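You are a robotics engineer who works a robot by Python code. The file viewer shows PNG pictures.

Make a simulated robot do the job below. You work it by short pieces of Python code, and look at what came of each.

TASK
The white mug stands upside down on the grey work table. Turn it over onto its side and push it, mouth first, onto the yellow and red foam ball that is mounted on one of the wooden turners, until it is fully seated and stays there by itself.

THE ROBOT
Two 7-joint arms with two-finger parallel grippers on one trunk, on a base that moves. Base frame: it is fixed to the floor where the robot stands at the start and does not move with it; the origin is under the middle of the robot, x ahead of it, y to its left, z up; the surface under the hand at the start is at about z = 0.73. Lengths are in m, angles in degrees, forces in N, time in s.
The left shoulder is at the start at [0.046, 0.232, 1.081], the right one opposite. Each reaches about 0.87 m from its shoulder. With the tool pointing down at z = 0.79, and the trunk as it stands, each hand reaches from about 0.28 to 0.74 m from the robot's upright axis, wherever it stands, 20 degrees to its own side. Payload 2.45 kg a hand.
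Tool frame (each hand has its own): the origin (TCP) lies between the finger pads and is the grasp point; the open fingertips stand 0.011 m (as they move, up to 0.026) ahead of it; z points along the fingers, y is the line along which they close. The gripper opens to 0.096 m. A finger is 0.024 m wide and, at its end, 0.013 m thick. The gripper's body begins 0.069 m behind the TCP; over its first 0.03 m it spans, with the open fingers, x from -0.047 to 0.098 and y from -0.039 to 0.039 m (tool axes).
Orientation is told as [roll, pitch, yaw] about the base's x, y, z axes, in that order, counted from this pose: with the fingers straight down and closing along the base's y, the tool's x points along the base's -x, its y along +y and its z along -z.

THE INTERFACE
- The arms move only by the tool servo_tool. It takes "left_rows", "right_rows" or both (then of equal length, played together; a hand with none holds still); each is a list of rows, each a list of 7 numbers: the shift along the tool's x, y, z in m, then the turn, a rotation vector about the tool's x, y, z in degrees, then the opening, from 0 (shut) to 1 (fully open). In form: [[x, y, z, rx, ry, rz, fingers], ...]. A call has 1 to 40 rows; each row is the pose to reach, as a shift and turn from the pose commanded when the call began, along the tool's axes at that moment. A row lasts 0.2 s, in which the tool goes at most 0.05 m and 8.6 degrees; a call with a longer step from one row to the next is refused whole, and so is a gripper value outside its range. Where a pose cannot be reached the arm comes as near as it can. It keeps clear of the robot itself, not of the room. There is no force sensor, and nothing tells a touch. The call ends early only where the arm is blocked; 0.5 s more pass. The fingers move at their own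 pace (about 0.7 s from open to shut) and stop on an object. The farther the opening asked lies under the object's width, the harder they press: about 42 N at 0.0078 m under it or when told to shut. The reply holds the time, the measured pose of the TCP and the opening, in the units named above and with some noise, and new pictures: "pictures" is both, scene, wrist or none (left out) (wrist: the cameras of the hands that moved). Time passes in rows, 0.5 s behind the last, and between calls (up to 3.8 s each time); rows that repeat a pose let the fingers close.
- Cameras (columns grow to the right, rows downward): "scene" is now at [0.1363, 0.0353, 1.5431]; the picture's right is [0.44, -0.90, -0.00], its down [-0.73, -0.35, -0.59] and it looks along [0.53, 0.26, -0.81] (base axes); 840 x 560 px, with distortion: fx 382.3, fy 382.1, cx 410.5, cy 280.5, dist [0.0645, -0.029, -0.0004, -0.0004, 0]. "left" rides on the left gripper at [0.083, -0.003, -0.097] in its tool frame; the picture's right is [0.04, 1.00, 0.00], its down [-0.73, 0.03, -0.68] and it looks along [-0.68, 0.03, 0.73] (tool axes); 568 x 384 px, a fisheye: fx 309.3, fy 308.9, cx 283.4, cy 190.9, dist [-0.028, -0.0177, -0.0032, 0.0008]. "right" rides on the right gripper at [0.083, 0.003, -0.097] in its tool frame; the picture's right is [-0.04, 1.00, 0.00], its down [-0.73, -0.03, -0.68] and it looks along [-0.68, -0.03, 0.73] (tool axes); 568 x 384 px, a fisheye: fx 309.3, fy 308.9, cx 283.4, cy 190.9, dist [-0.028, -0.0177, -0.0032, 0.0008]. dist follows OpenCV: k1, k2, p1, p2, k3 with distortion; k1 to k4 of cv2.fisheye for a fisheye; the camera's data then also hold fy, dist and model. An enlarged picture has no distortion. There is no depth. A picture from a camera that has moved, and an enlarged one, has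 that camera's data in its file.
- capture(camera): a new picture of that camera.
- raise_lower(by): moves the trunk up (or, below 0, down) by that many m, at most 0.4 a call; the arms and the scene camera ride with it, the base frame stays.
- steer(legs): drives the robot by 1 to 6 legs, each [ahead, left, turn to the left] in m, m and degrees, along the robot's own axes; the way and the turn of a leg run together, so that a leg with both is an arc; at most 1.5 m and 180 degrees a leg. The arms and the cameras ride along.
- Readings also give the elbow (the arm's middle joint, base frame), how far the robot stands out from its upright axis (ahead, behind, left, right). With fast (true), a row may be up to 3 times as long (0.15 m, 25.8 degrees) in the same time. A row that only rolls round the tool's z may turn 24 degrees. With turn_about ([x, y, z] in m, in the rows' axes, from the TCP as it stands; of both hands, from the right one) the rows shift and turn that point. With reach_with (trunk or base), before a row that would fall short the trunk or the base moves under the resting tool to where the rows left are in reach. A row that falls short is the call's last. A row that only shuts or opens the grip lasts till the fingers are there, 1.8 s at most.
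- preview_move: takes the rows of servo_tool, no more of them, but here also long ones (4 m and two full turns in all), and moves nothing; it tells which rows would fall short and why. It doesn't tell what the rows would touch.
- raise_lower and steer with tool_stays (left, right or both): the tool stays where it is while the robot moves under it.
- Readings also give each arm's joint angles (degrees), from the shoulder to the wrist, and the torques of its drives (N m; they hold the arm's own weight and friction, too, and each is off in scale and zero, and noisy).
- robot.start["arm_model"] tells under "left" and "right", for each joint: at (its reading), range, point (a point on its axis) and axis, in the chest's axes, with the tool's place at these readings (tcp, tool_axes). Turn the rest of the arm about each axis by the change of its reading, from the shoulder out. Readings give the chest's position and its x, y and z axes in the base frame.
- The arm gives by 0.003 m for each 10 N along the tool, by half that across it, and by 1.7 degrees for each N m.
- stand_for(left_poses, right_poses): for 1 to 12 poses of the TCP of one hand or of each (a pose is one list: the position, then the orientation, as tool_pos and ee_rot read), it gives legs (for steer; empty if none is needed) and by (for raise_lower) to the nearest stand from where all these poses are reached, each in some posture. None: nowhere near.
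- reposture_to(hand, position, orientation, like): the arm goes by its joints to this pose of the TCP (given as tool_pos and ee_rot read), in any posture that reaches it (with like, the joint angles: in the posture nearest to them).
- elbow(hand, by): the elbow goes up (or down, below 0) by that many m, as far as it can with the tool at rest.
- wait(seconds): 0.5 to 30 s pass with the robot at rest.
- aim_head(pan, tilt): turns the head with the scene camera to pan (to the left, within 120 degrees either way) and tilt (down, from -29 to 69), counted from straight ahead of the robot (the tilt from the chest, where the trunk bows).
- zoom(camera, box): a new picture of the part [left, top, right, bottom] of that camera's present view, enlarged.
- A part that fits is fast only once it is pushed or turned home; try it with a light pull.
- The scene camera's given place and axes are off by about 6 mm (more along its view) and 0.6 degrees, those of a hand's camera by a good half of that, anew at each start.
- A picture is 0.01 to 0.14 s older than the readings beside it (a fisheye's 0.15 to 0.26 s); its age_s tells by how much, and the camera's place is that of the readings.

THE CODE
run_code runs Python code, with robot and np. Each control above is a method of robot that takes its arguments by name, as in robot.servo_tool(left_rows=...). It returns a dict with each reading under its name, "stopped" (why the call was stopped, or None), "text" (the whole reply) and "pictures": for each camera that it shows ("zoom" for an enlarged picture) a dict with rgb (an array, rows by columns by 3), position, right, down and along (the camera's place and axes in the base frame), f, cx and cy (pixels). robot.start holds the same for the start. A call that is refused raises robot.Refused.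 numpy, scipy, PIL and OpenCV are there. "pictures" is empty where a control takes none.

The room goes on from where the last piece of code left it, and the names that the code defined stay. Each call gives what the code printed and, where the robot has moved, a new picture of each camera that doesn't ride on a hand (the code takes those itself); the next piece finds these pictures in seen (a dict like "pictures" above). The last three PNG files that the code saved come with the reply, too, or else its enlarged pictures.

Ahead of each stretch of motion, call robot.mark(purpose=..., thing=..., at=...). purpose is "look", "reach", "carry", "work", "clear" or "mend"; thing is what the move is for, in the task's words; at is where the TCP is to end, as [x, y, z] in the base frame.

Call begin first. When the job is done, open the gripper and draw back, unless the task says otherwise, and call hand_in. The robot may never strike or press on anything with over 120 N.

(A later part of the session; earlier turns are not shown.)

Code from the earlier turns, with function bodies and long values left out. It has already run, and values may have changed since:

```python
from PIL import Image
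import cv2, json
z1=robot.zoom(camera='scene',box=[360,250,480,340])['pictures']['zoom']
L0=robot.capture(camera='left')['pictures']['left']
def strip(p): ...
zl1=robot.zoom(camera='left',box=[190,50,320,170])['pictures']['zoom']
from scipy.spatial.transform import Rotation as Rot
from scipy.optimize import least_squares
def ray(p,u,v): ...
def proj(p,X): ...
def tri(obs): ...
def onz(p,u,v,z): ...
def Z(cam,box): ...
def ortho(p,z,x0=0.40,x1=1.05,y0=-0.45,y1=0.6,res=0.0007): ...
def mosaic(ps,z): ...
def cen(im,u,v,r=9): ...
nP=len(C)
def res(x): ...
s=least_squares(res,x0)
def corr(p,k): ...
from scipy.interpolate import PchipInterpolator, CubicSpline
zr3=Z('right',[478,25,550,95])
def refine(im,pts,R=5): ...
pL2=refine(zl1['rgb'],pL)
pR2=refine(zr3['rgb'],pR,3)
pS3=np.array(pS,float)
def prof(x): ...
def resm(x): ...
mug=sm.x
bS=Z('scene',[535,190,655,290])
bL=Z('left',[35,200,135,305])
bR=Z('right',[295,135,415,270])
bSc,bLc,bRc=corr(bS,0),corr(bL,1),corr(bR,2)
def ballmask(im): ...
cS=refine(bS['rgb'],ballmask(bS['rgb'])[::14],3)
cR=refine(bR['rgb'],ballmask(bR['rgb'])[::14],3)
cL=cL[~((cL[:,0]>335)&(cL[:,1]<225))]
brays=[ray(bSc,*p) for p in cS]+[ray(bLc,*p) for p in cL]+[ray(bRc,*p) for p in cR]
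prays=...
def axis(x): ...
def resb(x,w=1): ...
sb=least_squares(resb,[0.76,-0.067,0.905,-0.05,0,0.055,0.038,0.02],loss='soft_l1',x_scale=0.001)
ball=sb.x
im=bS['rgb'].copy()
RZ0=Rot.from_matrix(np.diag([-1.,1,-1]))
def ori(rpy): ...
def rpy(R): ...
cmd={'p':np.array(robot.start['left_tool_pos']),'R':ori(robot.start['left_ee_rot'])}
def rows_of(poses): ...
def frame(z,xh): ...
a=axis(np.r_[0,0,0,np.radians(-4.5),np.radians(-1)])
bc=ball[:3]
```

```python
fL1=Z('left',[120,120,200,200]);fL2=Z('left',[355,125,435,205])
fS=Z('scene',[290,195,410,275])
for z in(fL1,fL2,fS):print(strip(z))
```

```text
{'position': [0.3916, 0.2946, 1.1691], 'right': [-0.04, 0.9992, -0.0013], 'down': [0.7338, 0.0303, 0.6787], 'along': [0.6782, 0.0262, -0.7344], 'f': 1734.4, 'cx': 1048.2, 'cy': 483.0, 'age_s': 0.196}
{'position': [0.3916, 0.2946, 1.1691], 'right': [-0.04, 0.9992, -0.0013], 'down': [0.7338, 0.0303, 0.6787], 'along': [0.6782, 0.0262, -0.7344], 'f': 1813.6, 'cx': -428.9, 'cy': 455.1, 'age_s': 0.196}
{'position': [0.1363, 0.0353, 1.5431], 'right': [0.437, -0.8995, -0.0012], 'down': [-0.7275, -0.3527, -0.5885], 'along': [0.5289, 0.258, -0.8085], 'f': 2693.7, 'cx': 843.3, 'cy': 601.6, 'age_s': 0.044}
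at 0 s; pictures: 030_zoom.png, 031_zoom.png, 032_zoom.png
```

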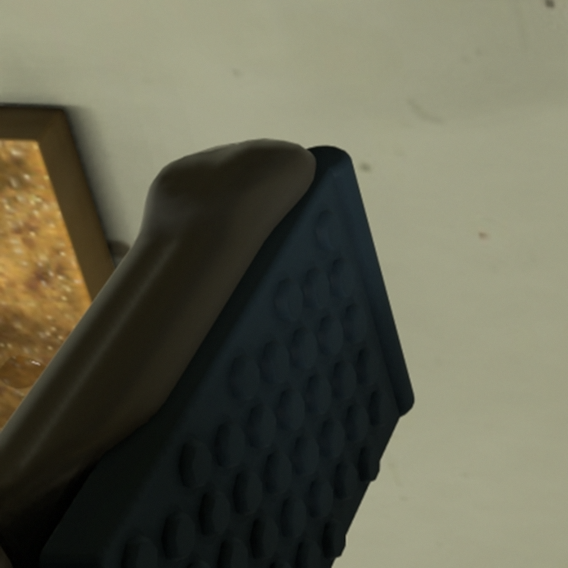

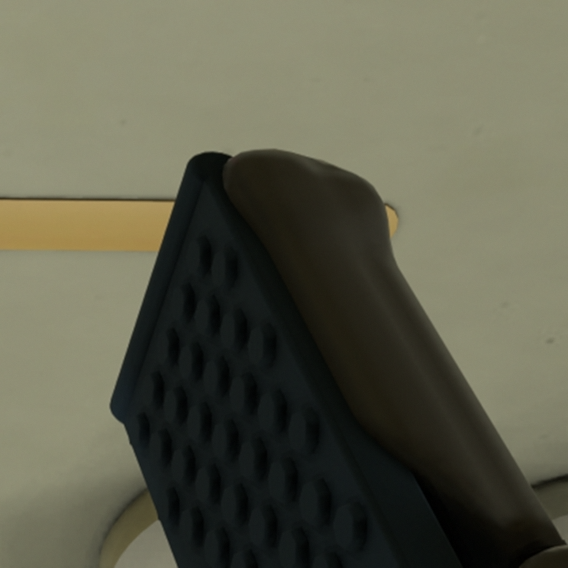

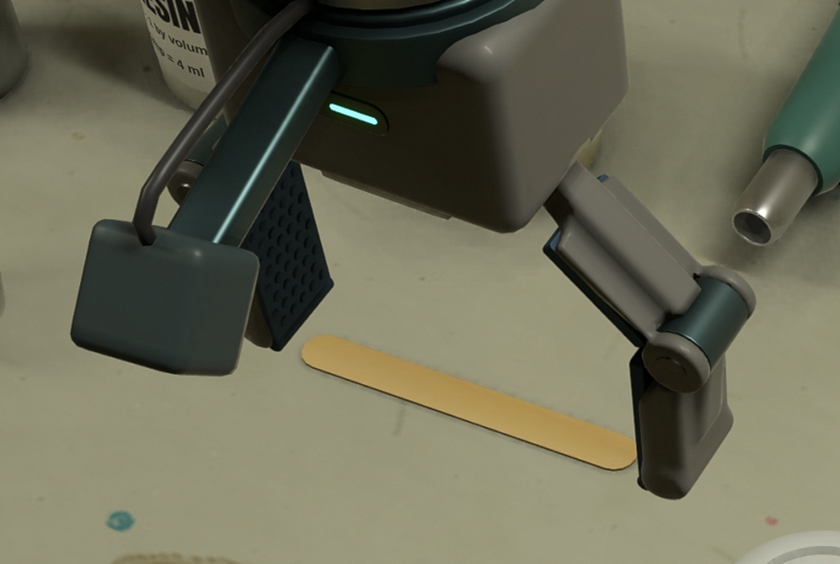

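```python
fR1=Z('right',[125,135,205,215]);fR2=Z('right',[360,125,440,205])
for z in(fR1,fR2):print(strip(z))
```

```text
{'position': [0.4744, -0.1552, 1.2436], 'right': [0.0392, 0.9992, -0.001], 'down': [0.7348, -0.0281, 0.6778], 'along': [0.6772, -0.0274, -0.7352], 'f': 1793.2, 'cx': 1033.3, 'cy': 388.8, 'age_s': 0.214}
{'position': [0.4744, -0.1552, 1.2436], 'right': [0.0392, 0.9992, -0.001], 'down': [0.7348, -0.0281, 0.6778], 'along': [0.6772, -0.0274, -0.7352], 'f': 1785.6, 'cx': -452.5, 'cy': 453.7, 'age_s': 0.214}
at 0 s; pictures: 033_zoom.png, 034_zoom.png
```

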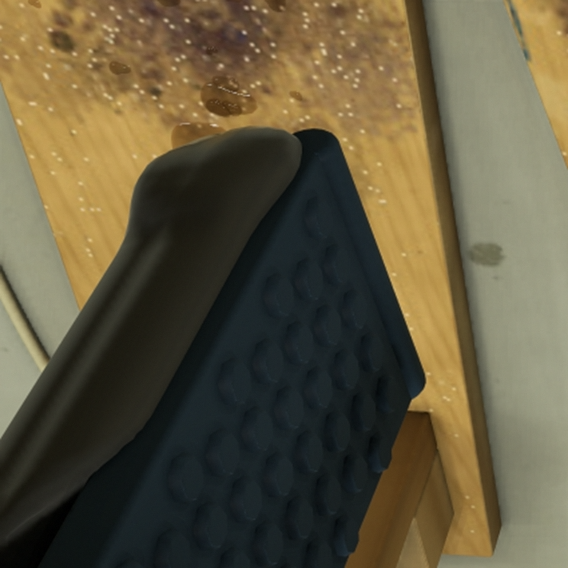

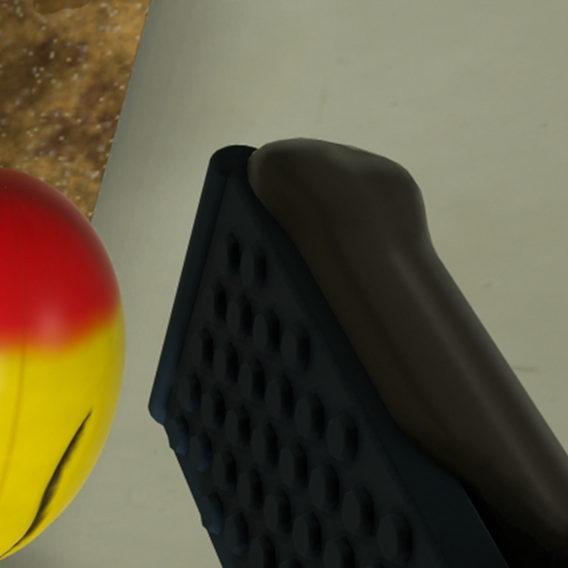

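```python
st=robot.start
TL=(np.array(st['left_tool_pos']),ori(st['left_ee_rot']));TR=(np.array(st['right_tool_pos']),ori(st['right_ee_rot']))
fobs=[(1,TL,fL1,(348,146),1,-1),(1,TL,fL1,(417,412),-1,-1),(1,TL,fL2,(191,153),1,1),(1,TL,fL2,(108,415),-1,1),
(2,TR,fR1,(334,128),1,-1),(2,TR,fR1,(429,393),-1,-1),(2,TR,fR2,(213,146),1,1),(2,TR,fR2,(146,415),-1,1),
(0,TL,fS,(280,353),1,1),(0,TL,fS,(335,285),-1,1)]
free=[[(0,bS,439,13),(2,bR,238,525),(1,bL,470,402)],[(0,bS,584,60),(2,bR,118,523),(1,bL,377,397)],[(0,bS,522,170),(2,bR,107,420)],[(0,z1,341.5,203),(1,zl1,281,381.5),(2,zr3,307,367.5)]]
def perp(o,d,X): 
    v=X-o;return v-d*(v@d)
def res2(x):
    n=19+2*nP;r=list(res(x[:n]));cp=x[:18].reshape(3,6);w,g,tz=x[n:n+3];F=x[n+3:].reshape(-1,3)
    def rr(k,p,u,v):
        o,d=ray(p,u,v);return o+cp[k,:3],Rot.from_rotvec(cp[k,3:]).apply(d)
    for k,T,p,uv,sx,sy in fobs:
        r+=list(perp(*rr(k,p,*uv),T[0]+T[1].apply([sx*w,sy*g,tz]))/(0.0004 if k else 0.001))
    for X,ob in zip(F,free):
        for k,p,u,v in ob: r+=list(perp(*rr(k,p,u,v),X)/0.0005)
    r+=[(w-0.012)/0.001,(g-0.0478)/0.0007,(tz-0.011)/0.0015]
    return np.array(r)
x0=np.r_[s.x,0.012,0.0478,0.011,np.concatenate([tri([o[1:] for o in ob])[0] for ob in free])]
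s2=least_squares(res2,x0);cp=s2.x[:18].reshape(3,6);zt=s2.x[18];n=19+2*nP
print(np.round(cp[:,:3],4),np.round(np.degrees(cp[:,3:]),2),zt,s2.x[n:n+3],s2.x[n+3:].reshape(-1,3).round(4),2*s2.cost,len(s2.fun)-len(x0))
print(np.sqrt(np.diag(np.linalg.inv(s2.jac.T@s2.jac)))[:19].round(4))
tablepts=s2.x[19:n].reshape(nP,2)
z1c,zl1c,zr3c,bSc,bLc,bRc=corr(z1,0),corr(zl1,1),corr(zr3,2),corr(bS,0),corr(bL,1),corr(bR,2)
rays=[ray(z1c,*p) for p in pS3]+[ray(zl1c,*p) for p in pL2]+[ray(zr3c,*p) for p in pR2]
ring=[ray(z1c,*p) for p in[(266,203),(417,202),(342,142),(342,264)]]+[ray(zl1c,*p) for p in[(191,378),(371,385),(277,303),(285,460)]]+[ray(zr3c,*p) for p in[(237,405),(377,328),(355,308),(258,428)]]
sm=least_squares(resm,mug,loss='soft_l1',x_scale=0.001,diff_step=1e-4);mug=sm.x
print(mug[:3].round(4),mug[-1],sm.cost);print(np.c_[prof(mug)[0],2*prof(mug)[1]].round(4))
brays=[ray(bSc,*p) for p in cS]+[ray(bLc,*p) for p in cL]+[ray(bRc,*p) for p in cR]
prays=[ray(bSc,*p) for p in[(421,128),(428,105),(524,115),(515,140)]]+[ray(bRc,*p) for p in[(148,435),(144,452),(223,445),(220,465)]]+[ray(bLc,*p) for p in[(388,358),(396,368),(449,324),(456,335)]]
sb=least_squares(resb,ball,loss='soft_l1',x_scale=0.001);ball=sb.x;print(ball[:3].round(4),np.degrees(ball[3:5]).round(2),ball[5:].round(4),sb.cost)
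```

```text
[[ 0.0019 -0.0018 -0.0067]
 [ 0.0008  0.0029  0.0022]
 [-0.0008  0.0025 -0.0024]] [[ 0.86 -0.16 -0.15]
 [ 0.22  0.18  0.09]
 [ 0.09 -0.22 -0.21]] 0.7282935795431892 [0.01264117 0.0481047  0.00994059] [[ 0.9824 -0.0487  0.9108]
 [ 0.9772 -0.1082  0.911 ]
 [ 0.9765 -0.1085  0.8477]
 [ 0.5835  0.2667  0.8522]] 38.800359271794946 117
[0.0012 0.0014 0.0014 0.0013 0.0017 0.0014 0.0008 0.0003 0.0011 0.0012
 0.0013 0.0014 0.0008 0.0003 0.0011 0.0009 0.0014 0.0013 0.0014]
[0.5848 0.2668 0.1235] 0.02687464901410455 13.216944535178554
[[0.     0.0802]
 [0.0185 0.0886]
 [0.0432 0.094 ]
 [0.068  0.0951]
 [0.089  0.0916]
 [0.105  0.0868]
 [0.1161 0.0773]
 [0.1217 0.0671]
 [0.1235 0.0572]]
[ 0.7732 -0.0619  0.8951] [-4.6  -1.78] [0.0589 0.0398 0.018 ] 51.47875391278059
at 0 s; pictures: none, as the robot has not moved
```

```python
log=[]
def go(poses,pictures='none',**kw):
    r=robot.servo_tool(left_rows=rows_of(poses),pictures=pictures,**kw) if pictures!='none' else robot.servo_tool(left_rows=rows_of(poses),**kw)
    cmd['p']=np.array(poses[-1][0],float);cmd['R']=poses[-1][1];log.append(r)
    e=np.array(r['left_tool_pos'])-cmd['p'];er=np.degrees((cmd['R'].inv()*ori(r['left_ee_rot'])).as_rotvec())
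    print('stopped',r['stopped'],'| t',r['clock'],'pos',r['left_tool_pos'],'rot',r['left_ee_rot'],'w',r['left_grip_width'])
    print(' err tool',cmd['R'].inv().apply(e).round(4),er.round(2));print(' q',r['left_joint angles'],'tau',r['left_joint torques'])
    return r
def ease(n): 
    t=np.arange(1,n+1)/n;return 0.5-0.5*np.cos(np.pi*t)
def bez(P,t):
    P=[np.array(p,float) for p in P]
    while len(P)>1:P=[(1-t)*p+t*q for p,q in zip(P[:-1],P[1:])]
    return P[0]
def slerp(R1,R2,t): return R1*Rot.from_rotvec(t*(R1.inv()*R2).as_rotvec())
Rg=ori([0,0,-28]);pa=np.array([mug[0],mug[1],0.872])
path=[(bez([cmd['p'],[mug[0],mug[1],0.99],pa],t),slerp(cmd['R'],Rg,min(1,t*1.1)),1) for t in ease(10)]
print(robot.preview_move(left_rows=rows_of(path))['text'])
robot.mark(purpose='reach',thing='white mug',at=[float(mug[0]),float(mug[1]),0.823])
r=go(path)
print(r['text'])
L1=robot.capture(camera='left')['pictures']['left'];m1=Z('left',[130,40,430,290])
Image.fromarray(L1['rgb']).save('l.png');Image.fromarray(m1['rgb']).save('m.png')
```

```text
every row is in reach
stopped None | t 3.2 pos [0.5829, 0.265, 0.8749] rot [-0.2, 0.0, -27.8] w 0.0957
 err tool [ 0.0008 -0.0025 -0.0029] [ 0.2 -0.  -0.2]
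 q [98.9, 43.6, -91.6, 83.9, -88.8, 89.5, -167.6] tau [22.36, -0.55, 8.44, 1.12, 0.2, 0.09, 0.05]
clock: 3.2
left_tool_pos: [0.5829, 0.265, 0.8749]
left_ee_rot: [-0.2, 0.0, -27.8]
left_grip_width: 0.0957
left_joint angles: [98.9, 43.6, -91.6, 83.9, -88.8, 89.5, -167.6]
left_joint torques: [22.36, -0.55, 8.44, 1.12, 0.2, 0.09, 0.05]
left_elbow: [0.3127, 0.4483, 1.0891]
right_tool_pos: [0.5572, -0.1577, 1.1448]
right_ee_rot: [-0.1, 0.1, 0.0]
right_grip_width: 0.0959
right_joint angles: [120.6, 25.2, -80.3, 68.7, -76.2, 115.3, -131.5]
right_joint torques: [19.95, -1.46, 3.2, -1.0, -0.1, 0.18, 0.46]
right_elbow: [0.3399, -0.3517, 1.2153]
left joints allow a turn about the tool's z of: [0.0, -340.0]
trunk travel left (down, up): [-0.25, 0.317]
robot x, y, heading: [-0.0006, 0.0014, 0.1]
stands out: [0.636, 0.304, 0.517, 0.425]
chest position: [0.0325, 0.0011, 1.0829]
chest axes: [[0.9915, -0.0001, -0.1304], [0.0, 1.0, -0.0008], [0.1304, 0.0008, 0.9915]]
head pan, tilt: [25.9, 53.7]
at 3 s; pictures: scene, l.png, m.png
```

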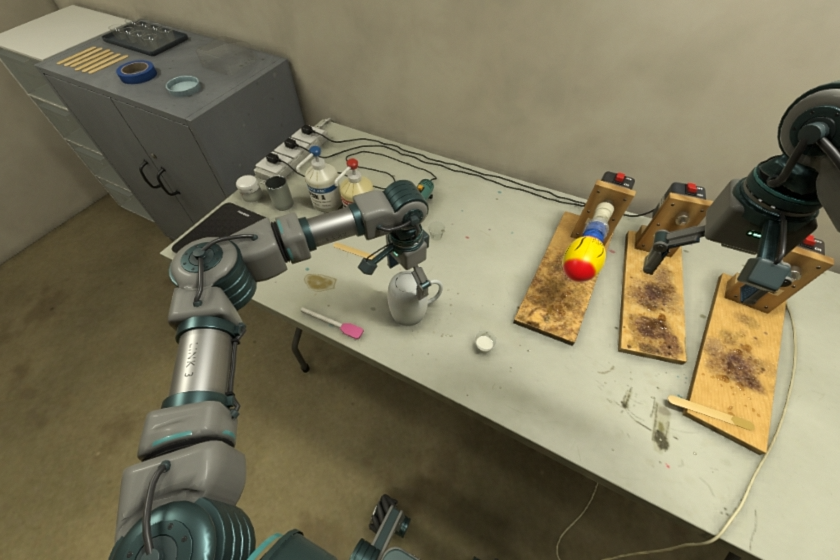

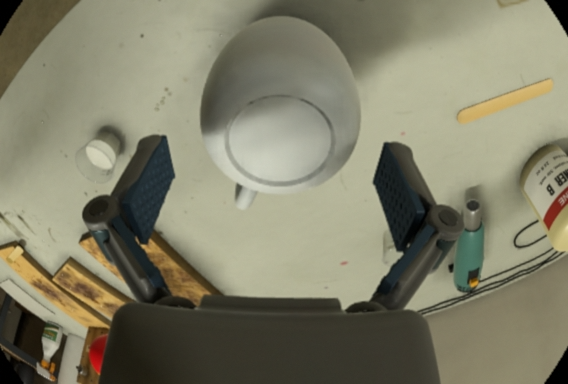

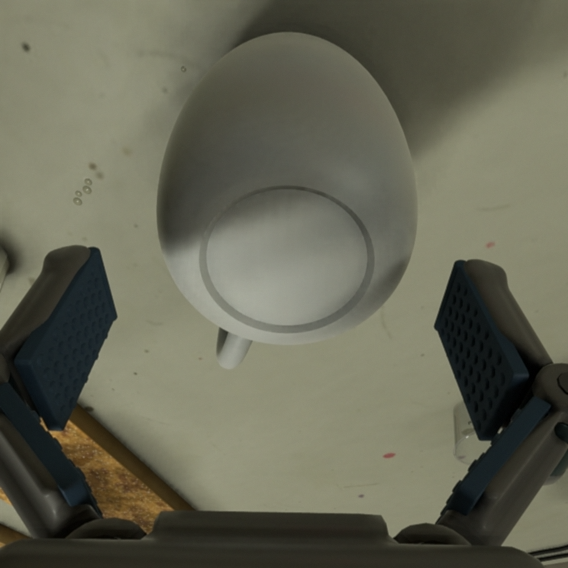

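```python
rr=robot.zoom(camera='left',box=[185,5,375,210]);m2=rr['pictures']['zoom'];print(rr['text']);print(strip(m1));print(strip(m2))
# camera in tool frame (given) and correction
def cam_in_tool(p,T): 
    return T[1].inv().apply(np.array(p['position'])-T[0]), T[1].inv().as_matrix()@np.c_[p['right'],p['down'],p['along']]
cg,Mg=cam_in_tool(L0,TL);ct,Mt=cam_in_tool(corr(L0,1),TL)
print(cg,ct)
def tool_from(p):
    M=np.c_[p['right'],p['down'],p['along']];R=Rot.from_matrix(M@np.linalg.inv(Mg));return np.array(p['position'])-R.apply(cg),R
def corrL(p):
    t,R=tool_from(p);q=dict(p);q['position']=t+R.apply(ct);M=R.as_matrix()@Mt
    q['right'],q['down'],q['along']=M.T;return q
for m in(L1,m1,m2):
    t,R=tool_from(m);print(t.round(4),rpy(R).round(2))
def mugsurf(c,Rm=None,nh=40,na=90):
    hs,rs=prof(mug);hh=np.r_[np.linspace(0,0.1,nh//2,endpoint=False),np.linspace(0.1,mug[2],nh//2)];r_=PchipInterpolator(hs,rs)(hh);an=np.linspace(0,2*np.pi,na,endpoint=False)
    P=np.stack([np.outer(r_,np.cos(an)).ravel(),np.outer(r_,np.sin(an)).ravel(),np.repeat(hh,na)],1)
    return (P if Rm is None else Rm.apply(P))+c
def hull(p,P): 
    uv=proj(p,P).astype(np.float32);return cv2.convexHull(uv)[:,0]
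m2c=corrL(m2);im=m2['rgb'].copy()
for q in hull(m2c,mugsurf(np.r_[mug[:2],zt]))[::2]: cv2.circle(im,tuple(int(round(v)) for v in q),1,(255,0,0),-1)
an=np.linspace(0,2*np.pi,40)
for q in proj(m2c,np.c_[mug[0]+mug[-1]*np.cos(an),mug[1]+mug[-1]*np.sin(an),np.full(40,zt+mug[2])]): cv2.circle(im,tuple(int(round(v)) for v in q),1,(255,0,0),-1)
Image.fromarray(im).resize((1136,1136),Image.LANCZOS).save('a.png')
```

```text
2.30 times; it has an f, cx and cy of its own
{'position': [0.5062, 0.3028, 0.9727], 'right': [0.4327, 0.9016, -0.0027], 'down': [0.6623, -0.3158, 0.6794], 'along': [0.6116, -0.2957, -0.7337], 'f': 477.4, 'cx': 291.8, 'cy': 339.4, 'age_s': 0.187}
{'position': [0.5062, 0.3028, 0.9727], 'right': [0.4327, 0.9016, -0.0027], 'down': [0.6623, -0.3158, 0.6794], 'along': [0.6116, -0.2957, -0.7337], 'f': 711.4, 'cx': 294.3, 'cy': 522.0, 'age_s': 0.187}
[ 0.0835 -0.0027 -0.0982] [ 0.08265989  0.00020464 -0.10043748]
[0.5813 0.2659 0.8746] [ -0.08  -0.06 -27.93]
[0.5813 0.2659 0.8746] [ -0.08  -0.06 -27.93]
[0.5813 0.2659 0.8746] [ -0.08  -0.06 -27.93]
at 3 s; pictures: a.png
```

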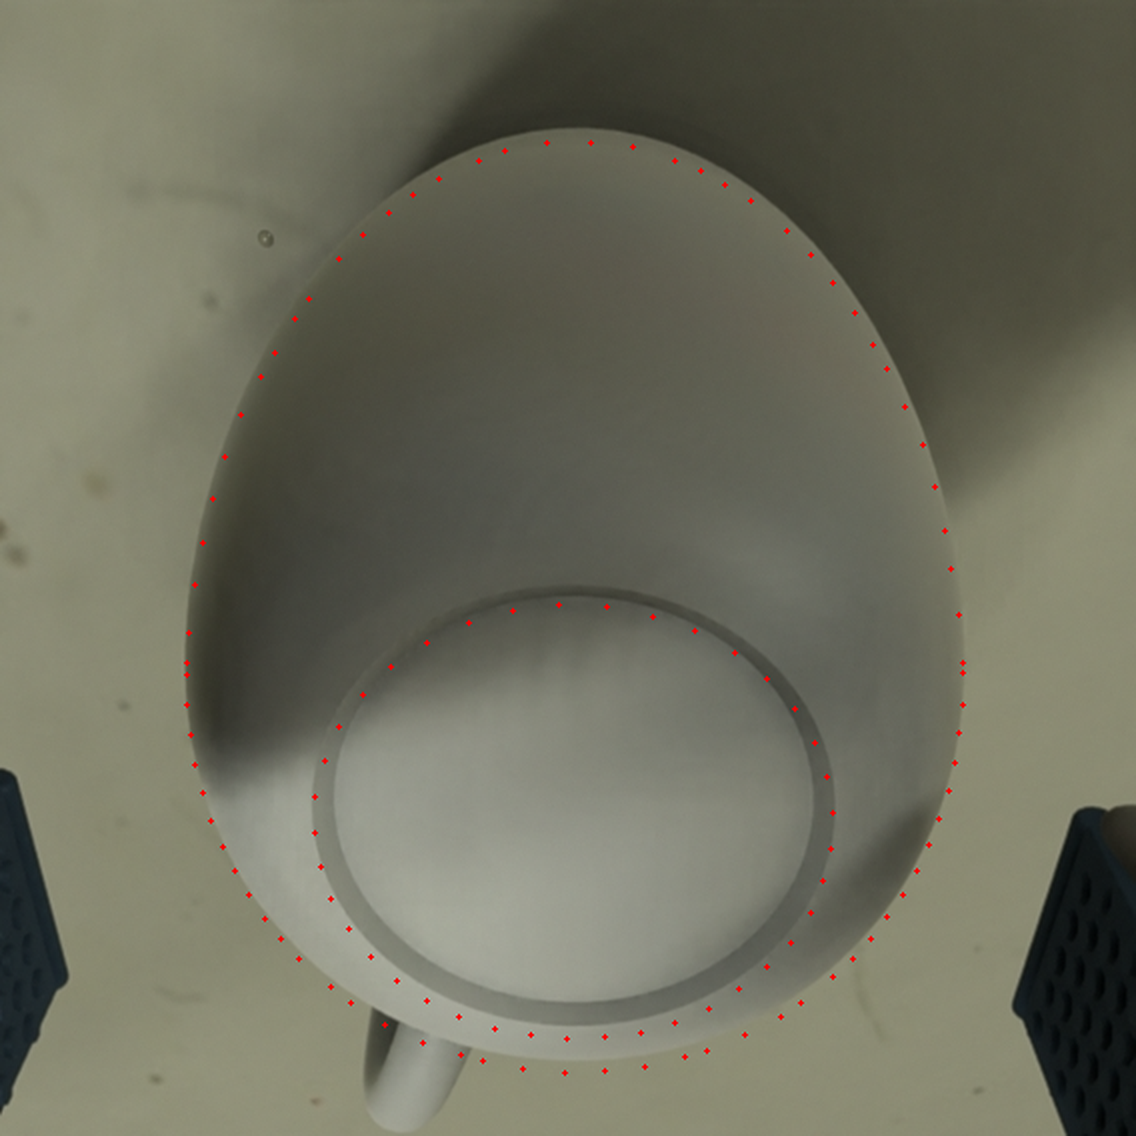

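```python
for i in range(3):
    rr=robot.capture(camera='left');p=rr['pictures']['left'];t,R=tool_from(p);print(rr['text'],rr.keys(),t.round(4),rpy(R).round(2),p['age_s'])
m3=Z('left',[185,5,375,210]);print(strip(m3));print(np.abs(m3['rgb'].astype(int)-m2['rgb']).mean())
```

```text
taken dict_keys(['stopped', 'text', 'taken', 'pictures']) [0.5813 0.2659 0.8746] [ -0.08  -0.06 -27.93] 0.187
taken dict_keys(['stopped', 'text', 'taken', 'pictures']) [0.5813 0.2659 0.8746] [ -0.08  -0.06 -27.93] 0.187
taken dict_keys(['stopped', 'text', 'taken', 'pictures']) [0.5813 0.2659 0.8746] [ -0.08  -0.06 -27.93] 0.187
{'position': [0.5062, 0.3028, 0.9727], 'right': [0.4327, 0.9016, -0.0027], 'down': [0.6623, -0.3158, 0.6794], 'along': [0.6116, -0.2957, -0.7337], 'f': 711.4, 'cx': 294.3, 'cy': 522.0, 'age_s': 0.187}
1.238816703035112
at 3 s; pictures: 044_zoom.png
```

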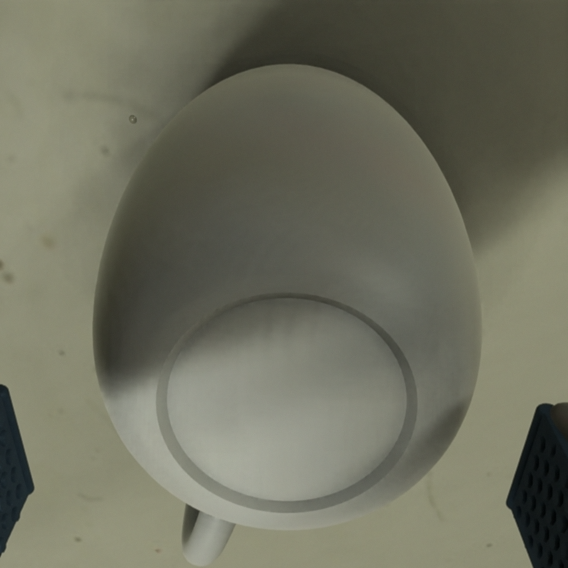

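```python
pN=np.array([(575,127),(500,138),(430,168),(365,215),(305,290),(255,375),(215,480),(192,590),(187,680),(197,770),(235,870),(295,950),(350,997),(500,1054),(575,1061),(660,1051),(750,1018),(830,965),(895,895),(940,805),(963,700),(960,600),(940,490),(905,385),(850,285),(790,217),(720,166),(650,137)])/2-0.25
pN2=refine(m2['rgb'],pN,3);print(np.linalg.norm(pN2-pN,axis=1).round(1))
rN=np.array([(575,585),(480,598),(400,640),(335,715),(312,810),(335,895),(400,975),(480,1015),(575,1026),(670,1014),(750,975),(812,900),(835,810),(812,715),(750,640),(670,598)])/2-0.25
rN2=refine(m2['rgb'],rN,3);print(np.linalg.norm(rN2-rN,axis=1).round(1))
def resn(x,mugp=None):
    dz=x[3] ;mg=mug if mugp is None else mugp
    hs,rs=prof(mg);f=PchipInterpolator(hs,rs);hh=np.linspace(0,mg[2],800);rr=f(hh);out=[]
    for u,v in pN2:
        o,d=ray(m2c,u,v);P=o+d*((x[2]+hh-o[2])/d[2])[:,None]
        out.append(np.min(np.hypot(P[:,0]-x[0],P[:,1]-x[1])-rr)/0.0003)
    for u,v in rN2:
        o,d=ray(m2c,u,v);P=o+d*((x[2]+mg[2]-o[2])/d[2]);out.append((np.hypot(P[0]-x[0],P[1]-x[1])-mg[-1])/0.0003)
    return np.array(out)
sn=least_squares(resn,[mug[0],mug[1],zt,0],loss='soft_l1',x_scale=0.001,diff_step=1e-5);print(sn.x.round(4),sn.fun.round(1))
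t,R=tool_from(m2)
for h in(mug[2],0.085,0): print(h,'in tool',R.inv().apply(sn.x[:3]+[0,0,h]-t).round(4))
print('cmd-based',cmd['R'].inv().apply(np.r_[mug[:2],zt+mug[2]]-cmd['p']).round(4))
# FK
AM=robot.start['arm_model']['left']
def fk(r,side='left',full=False):
    A=robot.start['arm_model'][side];q=np.array(r[side+'_joint angles']);Rr=Rot.identity();tt=np.zeros(3);pts=[];axs=[]
    for i in range(7):
        p=Rr.apply(A['point'][i])+tt;ax=Rr.apply(A['axis'][i]);ax/=np.linalg.norm(ax);pts.append(p);axs.append(ax)
        Ri=Rot.from_rotvec(ax*np.radians(q[i]-A['at'][i]));Rr=Ri*Rr;tt=Ri.apply(tt-p)+p
    Cm=np.array(r['chest axes']).T;c=np.array(r['chest position'])
    tcp=c+Cm@(Rr.apply(A['tcp'])+tt)
    if full: return tcp,np.array([c+Cm@p for p in pts]),np.array([Cm@a for a in axs])
    return tcp
print(fk(robot.start).round(4),fk(log[-1]).round(4))
```

```text
[0.2 0.  0.2 0.5 0.3 1.2 1.5 1.3 0.7 0.5 1.  1.5 2.2 0.5 0.7 0.3 2.7 1.2
 0.5 0.3 0.8 0.2 0.5 0.5 1.3 0.7 0.5 0.3]
[0.5 0.3 3.  0.5 0.5 0.  2.2 2.2 0.3 1.8 2.7 1.  0.5 0.5 1.8 1.5]
[0.5833 0.2675 0.7278 0.    ] [-0.1  0.1 -0.  -0.1 -0.7 -0.3 -0.1  0.1 -0.3 -0.2  0.9  0.9  0.6 -0.1
 -0.4  0.1 -3.8  0.6  1.   0.1 -0.4 -0.1  0.1  0.   0.2 -0.1 -0.  -0.1
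  0.1  0.5 -1.7  0.3  0.5  0.1 -0.  -0.3 -0.2 -0.2 -0.2  0.   0.   0.3
  0.2  0.4]
0.12354925887133038 in tool [-0.0011  0.0024  0.0232]
0.085 in tool [-0.001   0.0024  0.0618]
0 in tool [-0.001   0.0025  0.1468]
cmd-based [0.     0.     0.0202]
[0.4695 0.297  1.0766] [0.5786 0.2651 0.8813]
at 3 s; pictures: none, as the robot has not moved
```

```python
p0=cmd['p'].copy();p1=np.r_[p0[:2],0.842]
r=go([(p0+(p1-p0)*t,Rg,1) for t in (0.35,0.75,0.95,1)])
m4=Z('left',[140,20,420,270]);m4c=corrL(m4);t,R=tool_from(m4);print(t.round(4),rpy(R).round(2))
def overlay(p,c,Rm=None,name='a.png',sc=2):
    im=np.array(Image.fromarray(p['rgb']).resize((p['rgb'].shape[1]*sc,p['rgb'].shape[0]*sc),Image.LANCZOS))
    an=np.linspace(0,2*np.pi,40);rg=np.c_[mug[-1]*np.cos(an),mug[-1]*np.sin(an),np.full(40,mug[2])]
    rg=(rg if Rm is None else Rm.apply(rg))+c
    for q in list(hull(p,mugsurf(c,Rm))[::2])+list(proj(p,rg)): cv2.circle(im,tuple(int(round((v+.5)*sc-.5)) for v in q),1,(255,0,0),-1)
    Image.fromarray(im).save(name)
overlay(m4c,sn.x[:3])
```

```text
stopped None | t 4.2 pos [0.583, 0.2658, 0.8459] rot [-0.2, 0.1, -27.8] w 0.0957
 err tool [ 0.0011 -0.0017 -0.0039] [ 0.2  0.1 -0.2]
 q [96.1, 43.5, -92.4, 83.5, -90.5, 86.6, -167.8] tau [21.53, -1.15, 8.27, 1.06, 0.13, 0.01, -0.03]
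[0.5816 0.2668 0.8444] [ -0.07   0.11 -27.86]
at 4 s; pictures: scene, a.png
```

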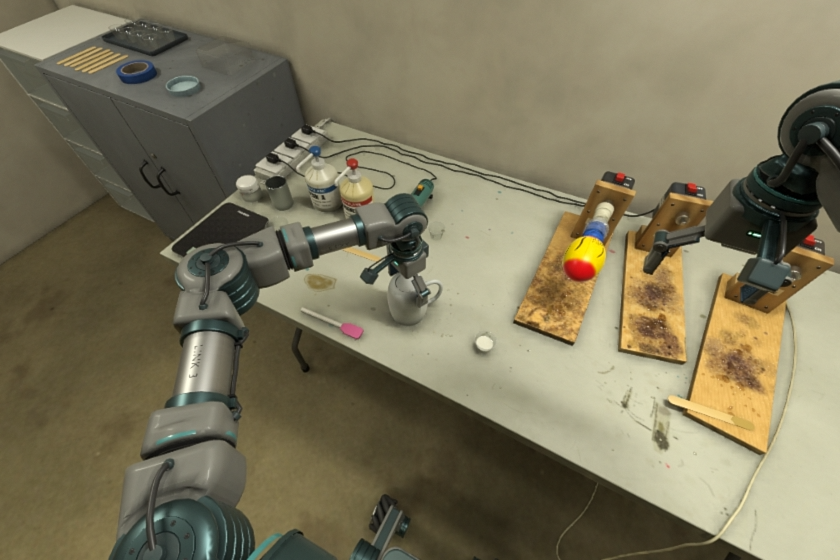

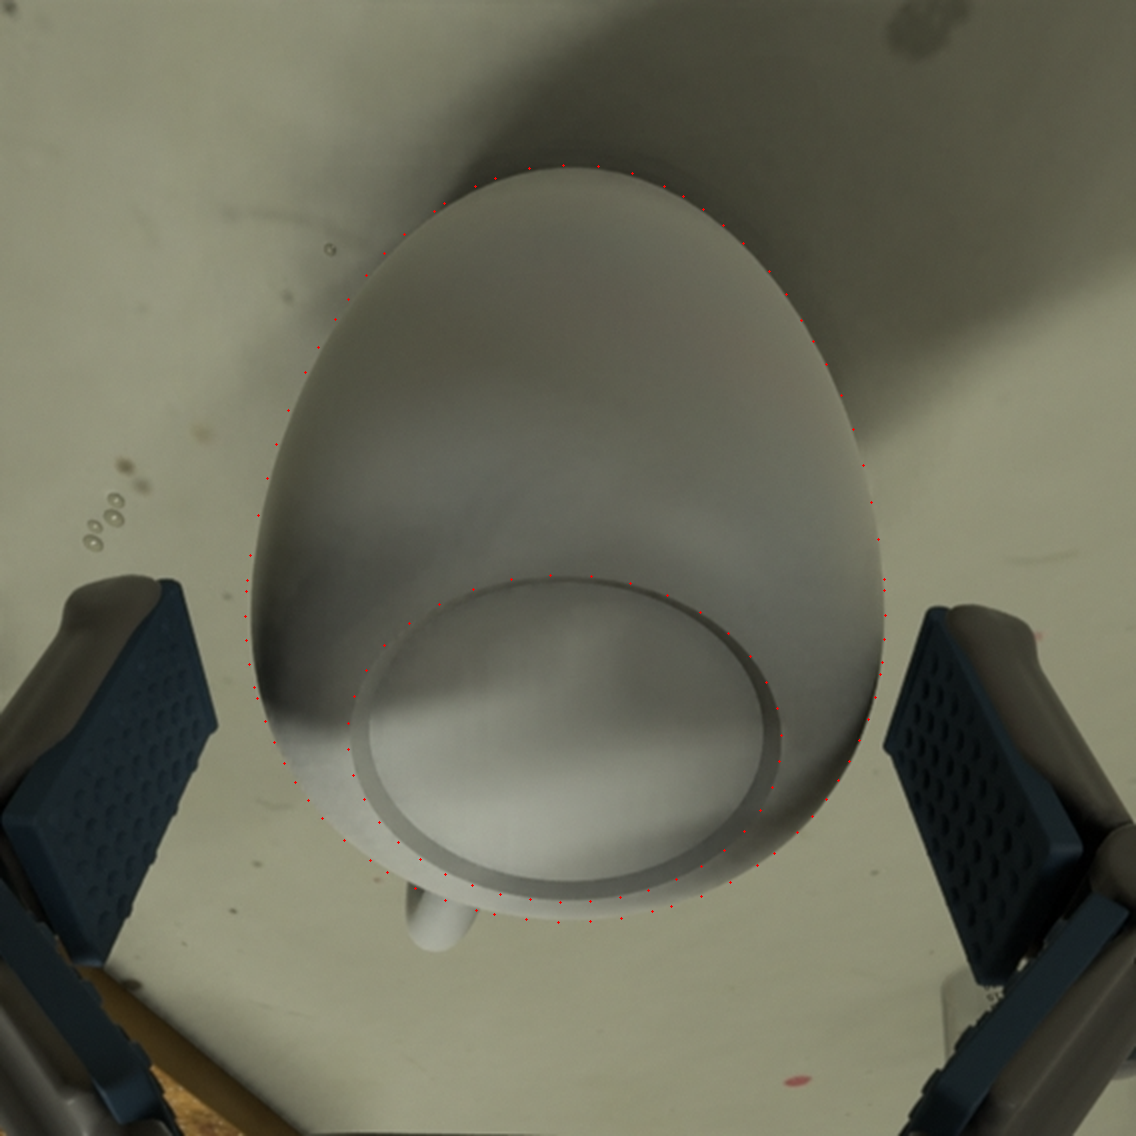

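```python
p0=cmd['p'].copy();ps=p0+Rg.apply([-0.001,0.0018,0]);zg=0.8185
path=[(np.r_[ps[:2],z],Rg,1) for z in (0.837,0.829,0.822,zg,zg)]+[(np.r_[ps[:2],zg],Rg,0)]
r=go(path)
m5=Z('left',[120,10,440,290]);m5c=corrL(m5);t,R=tool_from(m5);print(t.round(4),rpy(R).round(2))
overlay(m5c,sn.x[:3])
```

```text
stopped None | t 6.1 pos [0.585, 0.2662, 0.8203] rot [-0.1, 0.1, -27.8] w 0.0921
 err tool [ 0.0005 -0.0022 -0.0018] [ 0.1  0.1 -0.2]
 q [93.9, 43.0, -93.0, 82.5, -91.8, 84.4, -168.2] tau [21.33, -0.25, 8.01, 1.98, 0.52, 0.08, 0.01]
[0.5838 0.2673 0.8211] [-8.000e-02  2.000e-02 -2.796e+01]
at 6 s; pictures: scene, a.png
```

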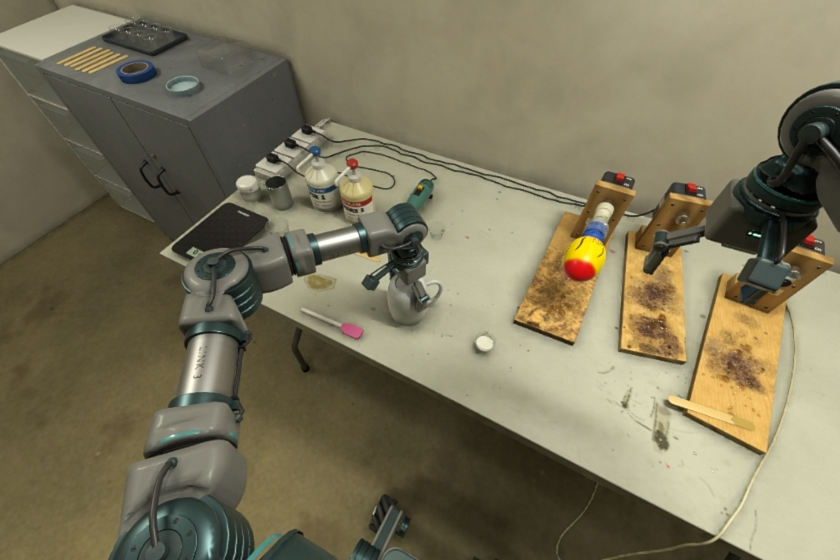

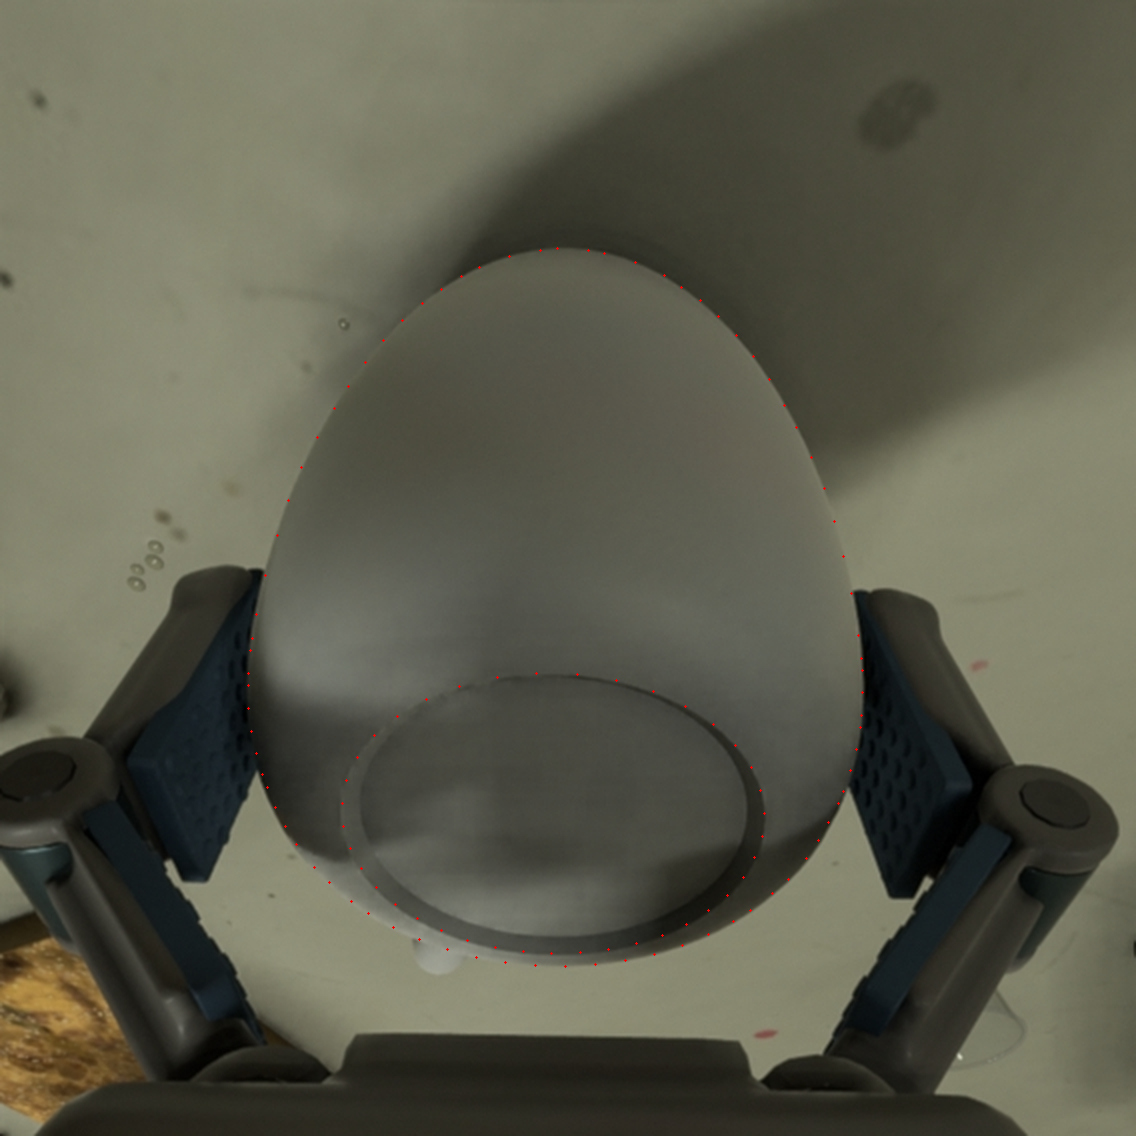

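```python
t,R=tool_from(m5)
mug_t=R.inv().apply(sn.x[:3]-t);mug_Rt=R.inv();print('mouth in tool',mug_t.round(4))
a=axis(np.r_[0,0,0,np.radians(-4.4),np.radians(-0.8)]);bc=ball[:3].copy();Rf=frame(a,[0,1,0])
ppre=bc-a*(0.059+0.022+0.0933)
pl=cmd['p']+[0,0,0.045]
lift=[(cmd['p']+[0,0,dz],Rg,0) for dz in(0.006,0.02,0.036,0.045)]
def carry(p0,R0): return [(bez([p0,p0+[0,0,0.07],ppre-a*0.07+[0,0.03,0.01],ppre],t),slerp(R0,Rf,min(1,t*1.05)),0) for t in ease(20)]
print(robot.preview_move(left_rows=rows_of(lift+carry(pl,Rg)+[(bc-a*0.02,Rf,0)]))['text'])
robot.mark(purpose='carry',thing='white mug',at=[float(v) for v in ppre])
r=go(lift)
m6=Z('left',[120,10,440,290]);m6c=corrL(m6);t,R=tool_from(m6);print(t.round(4),rpy(R).round(2))
overlay(m6c,t+R.apply(mug_t),R*mug_Rt)
```

```text
mouth in tool [0.0005 0.     0.0932]
every row is in reach
stopped None | t 7.4 pos [0.5855, 0.266, 0.866] rot [-0.2, 0.2, -27.8] w 0.0921
 err tool [ 0.     -0.0022 -0.0025] [ 0.2  0.2 -0.2]
 q [97.6, 43.1, -91.1, 83.1, -89.7, 89.1, -167.9] tau [24.02, -0.49, 9.63, 1.26, 0.06, -0.05, 0.05]
[0.5838 0.2658 0.8639] [ -0.18   0.21 -27.79]
at 7 s; pictures: scene, a.png
```

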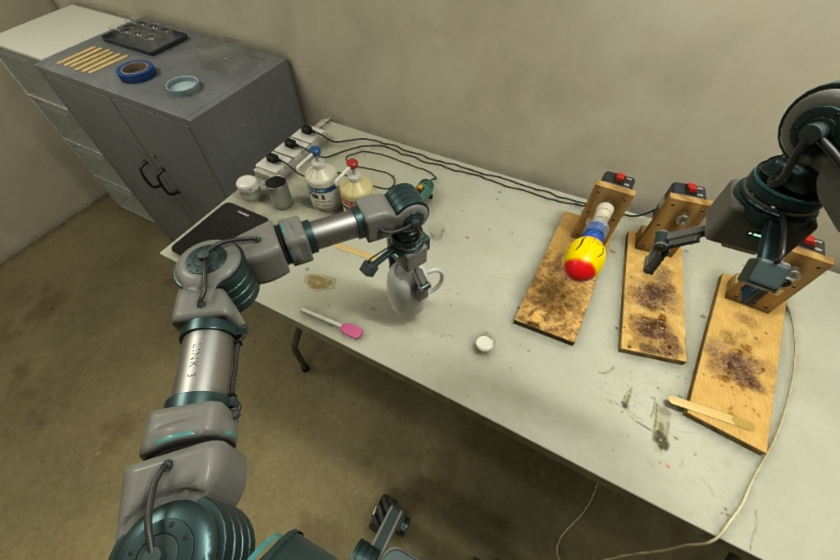

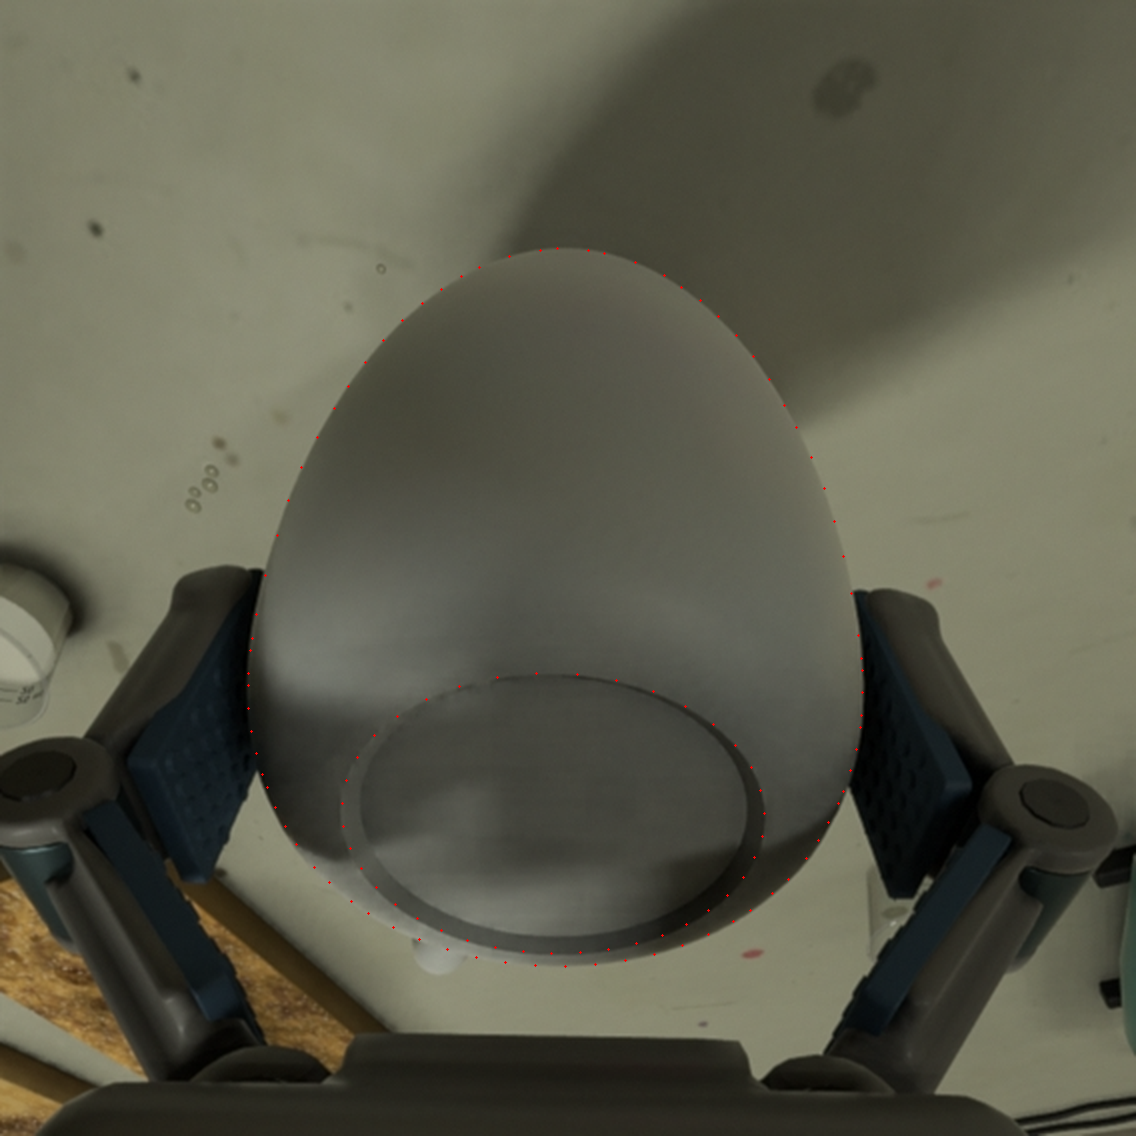

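```python
def Rpath(t): return ori([0,0,-28+(-94.4+28)*t])*Rot.from_rotvec([np.radians(-89.2*t),0,0])
print(np.degrees((Rpath(1).inv()*Rf).as_rotvec()))
p0=cmd['p'].copy()
path=[(bez([p0,p0+[-0.01,-0.02,0.07],ppre-a*0.07+[0,0.03,0.01],ppre],t),Rpath(t),0) for t in ease(22)]
pv=robot.preview_move(left_rows=rows_of(path+[(bc-a*0.02,Rf,0)]));print(pv['text'])
mn=[(p+ (R*mug_Rt).apply(mugsurf(np.zeros(3)))+R.apply(mug_t)) for p,R,g in path]
print('lowest',min(m[:,2].min() for m in mn),'max x',max(m[:,0].max() for m in mn))
if 'every row is in reach' in pv['text'] and np.degrees((Rpath(1).inv()*Rf).magnitude())<0.1:
    r=go(path);print(r['text'])
    m7=Z('left',[120,10,440,290]);m7c=corrL(m7);t,R=tool_from(m7);print(t.round(4),rpy(R).round(2))
    overlay(m7c,t+R.apply(mug_t),R*mug_Rt)
    Image.fromarray(robot.capture(camera='right')['pictures']['right']['rgb']).save('r.png')
```

```text
[ 0.00000000e+00  6.36110967e-15 -6.15546214e-02]
every row is in reach
lowest 0.7709414140630242 max x 0.6955636236787598
stopped None | t 12.3 pos [0.5986, -0.0516, 0.9] rot [88.8, -0.2, -94.4] w 0.0921
 err tool [-0.0031  0.0025 -0.0006] [ 0.4 -0.  -0.2]
 q [116.2, -10.2, -141.7, 101.5, -163.8, 89.0, -124.1] tau [23.34, 2.86, 5.36, -2.46, -1.2, 1.78, -0.07]
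clock: 12.3
left_tool_pos: [0.5986, -0.0516, 0.9]
left_ee_rot: [88.8, -0.2, -94.4]
left_grip_width: 0.0921
left_joint angles: [116.2, -10.2, -141.7, 101.5, -163.8, 89.0, -124.1]
left_joint torques: [23.34, 2.86, 5.36, -2.46, -1.2, 1.78, -0.07]
left_elbow: [0.3714, 0.1556, 1.1645]
right_tool_pos: [0.5579, -0.1601, 1.1446]
right_ee_rot: [0.0, 0.2, 0.0]
right_grip_width: 0.0959
right_joint angles: [121.1, 25.1, -80.8, 68.6, -75.8, 115.2, -131.6]
right_joint torques: [20.6, -1.85, 3.79, -0.99, 0.1, 0.28, 0.43]
right_elbow: [0.3399, -0.3517, 1.2153]
left joints allow a turn about the tool's z of: [50.0, -290.0]
trunk travel left (down, up): [-0.25, 0.317]
robot x, y, heading: [-0.0007, 0.0014, 0.1]
stands out: [0.614, 0.304, 0.296, 0.427]
chest position: [0.0322, -0.0013, 1.0803]
chest axes: [[0.9911, 0.0002, -0.1331], [0.0, 1.0, 0.0016], [0.1331, -0.0015, 0.9911]]
head pan, tilt: [25.9, 53.7]
[ 0.5999 -0.0521  0.9014] [ 88.96  -0.17 -94.41]
at 12 s; pictures: scene, a.png, r.png
```

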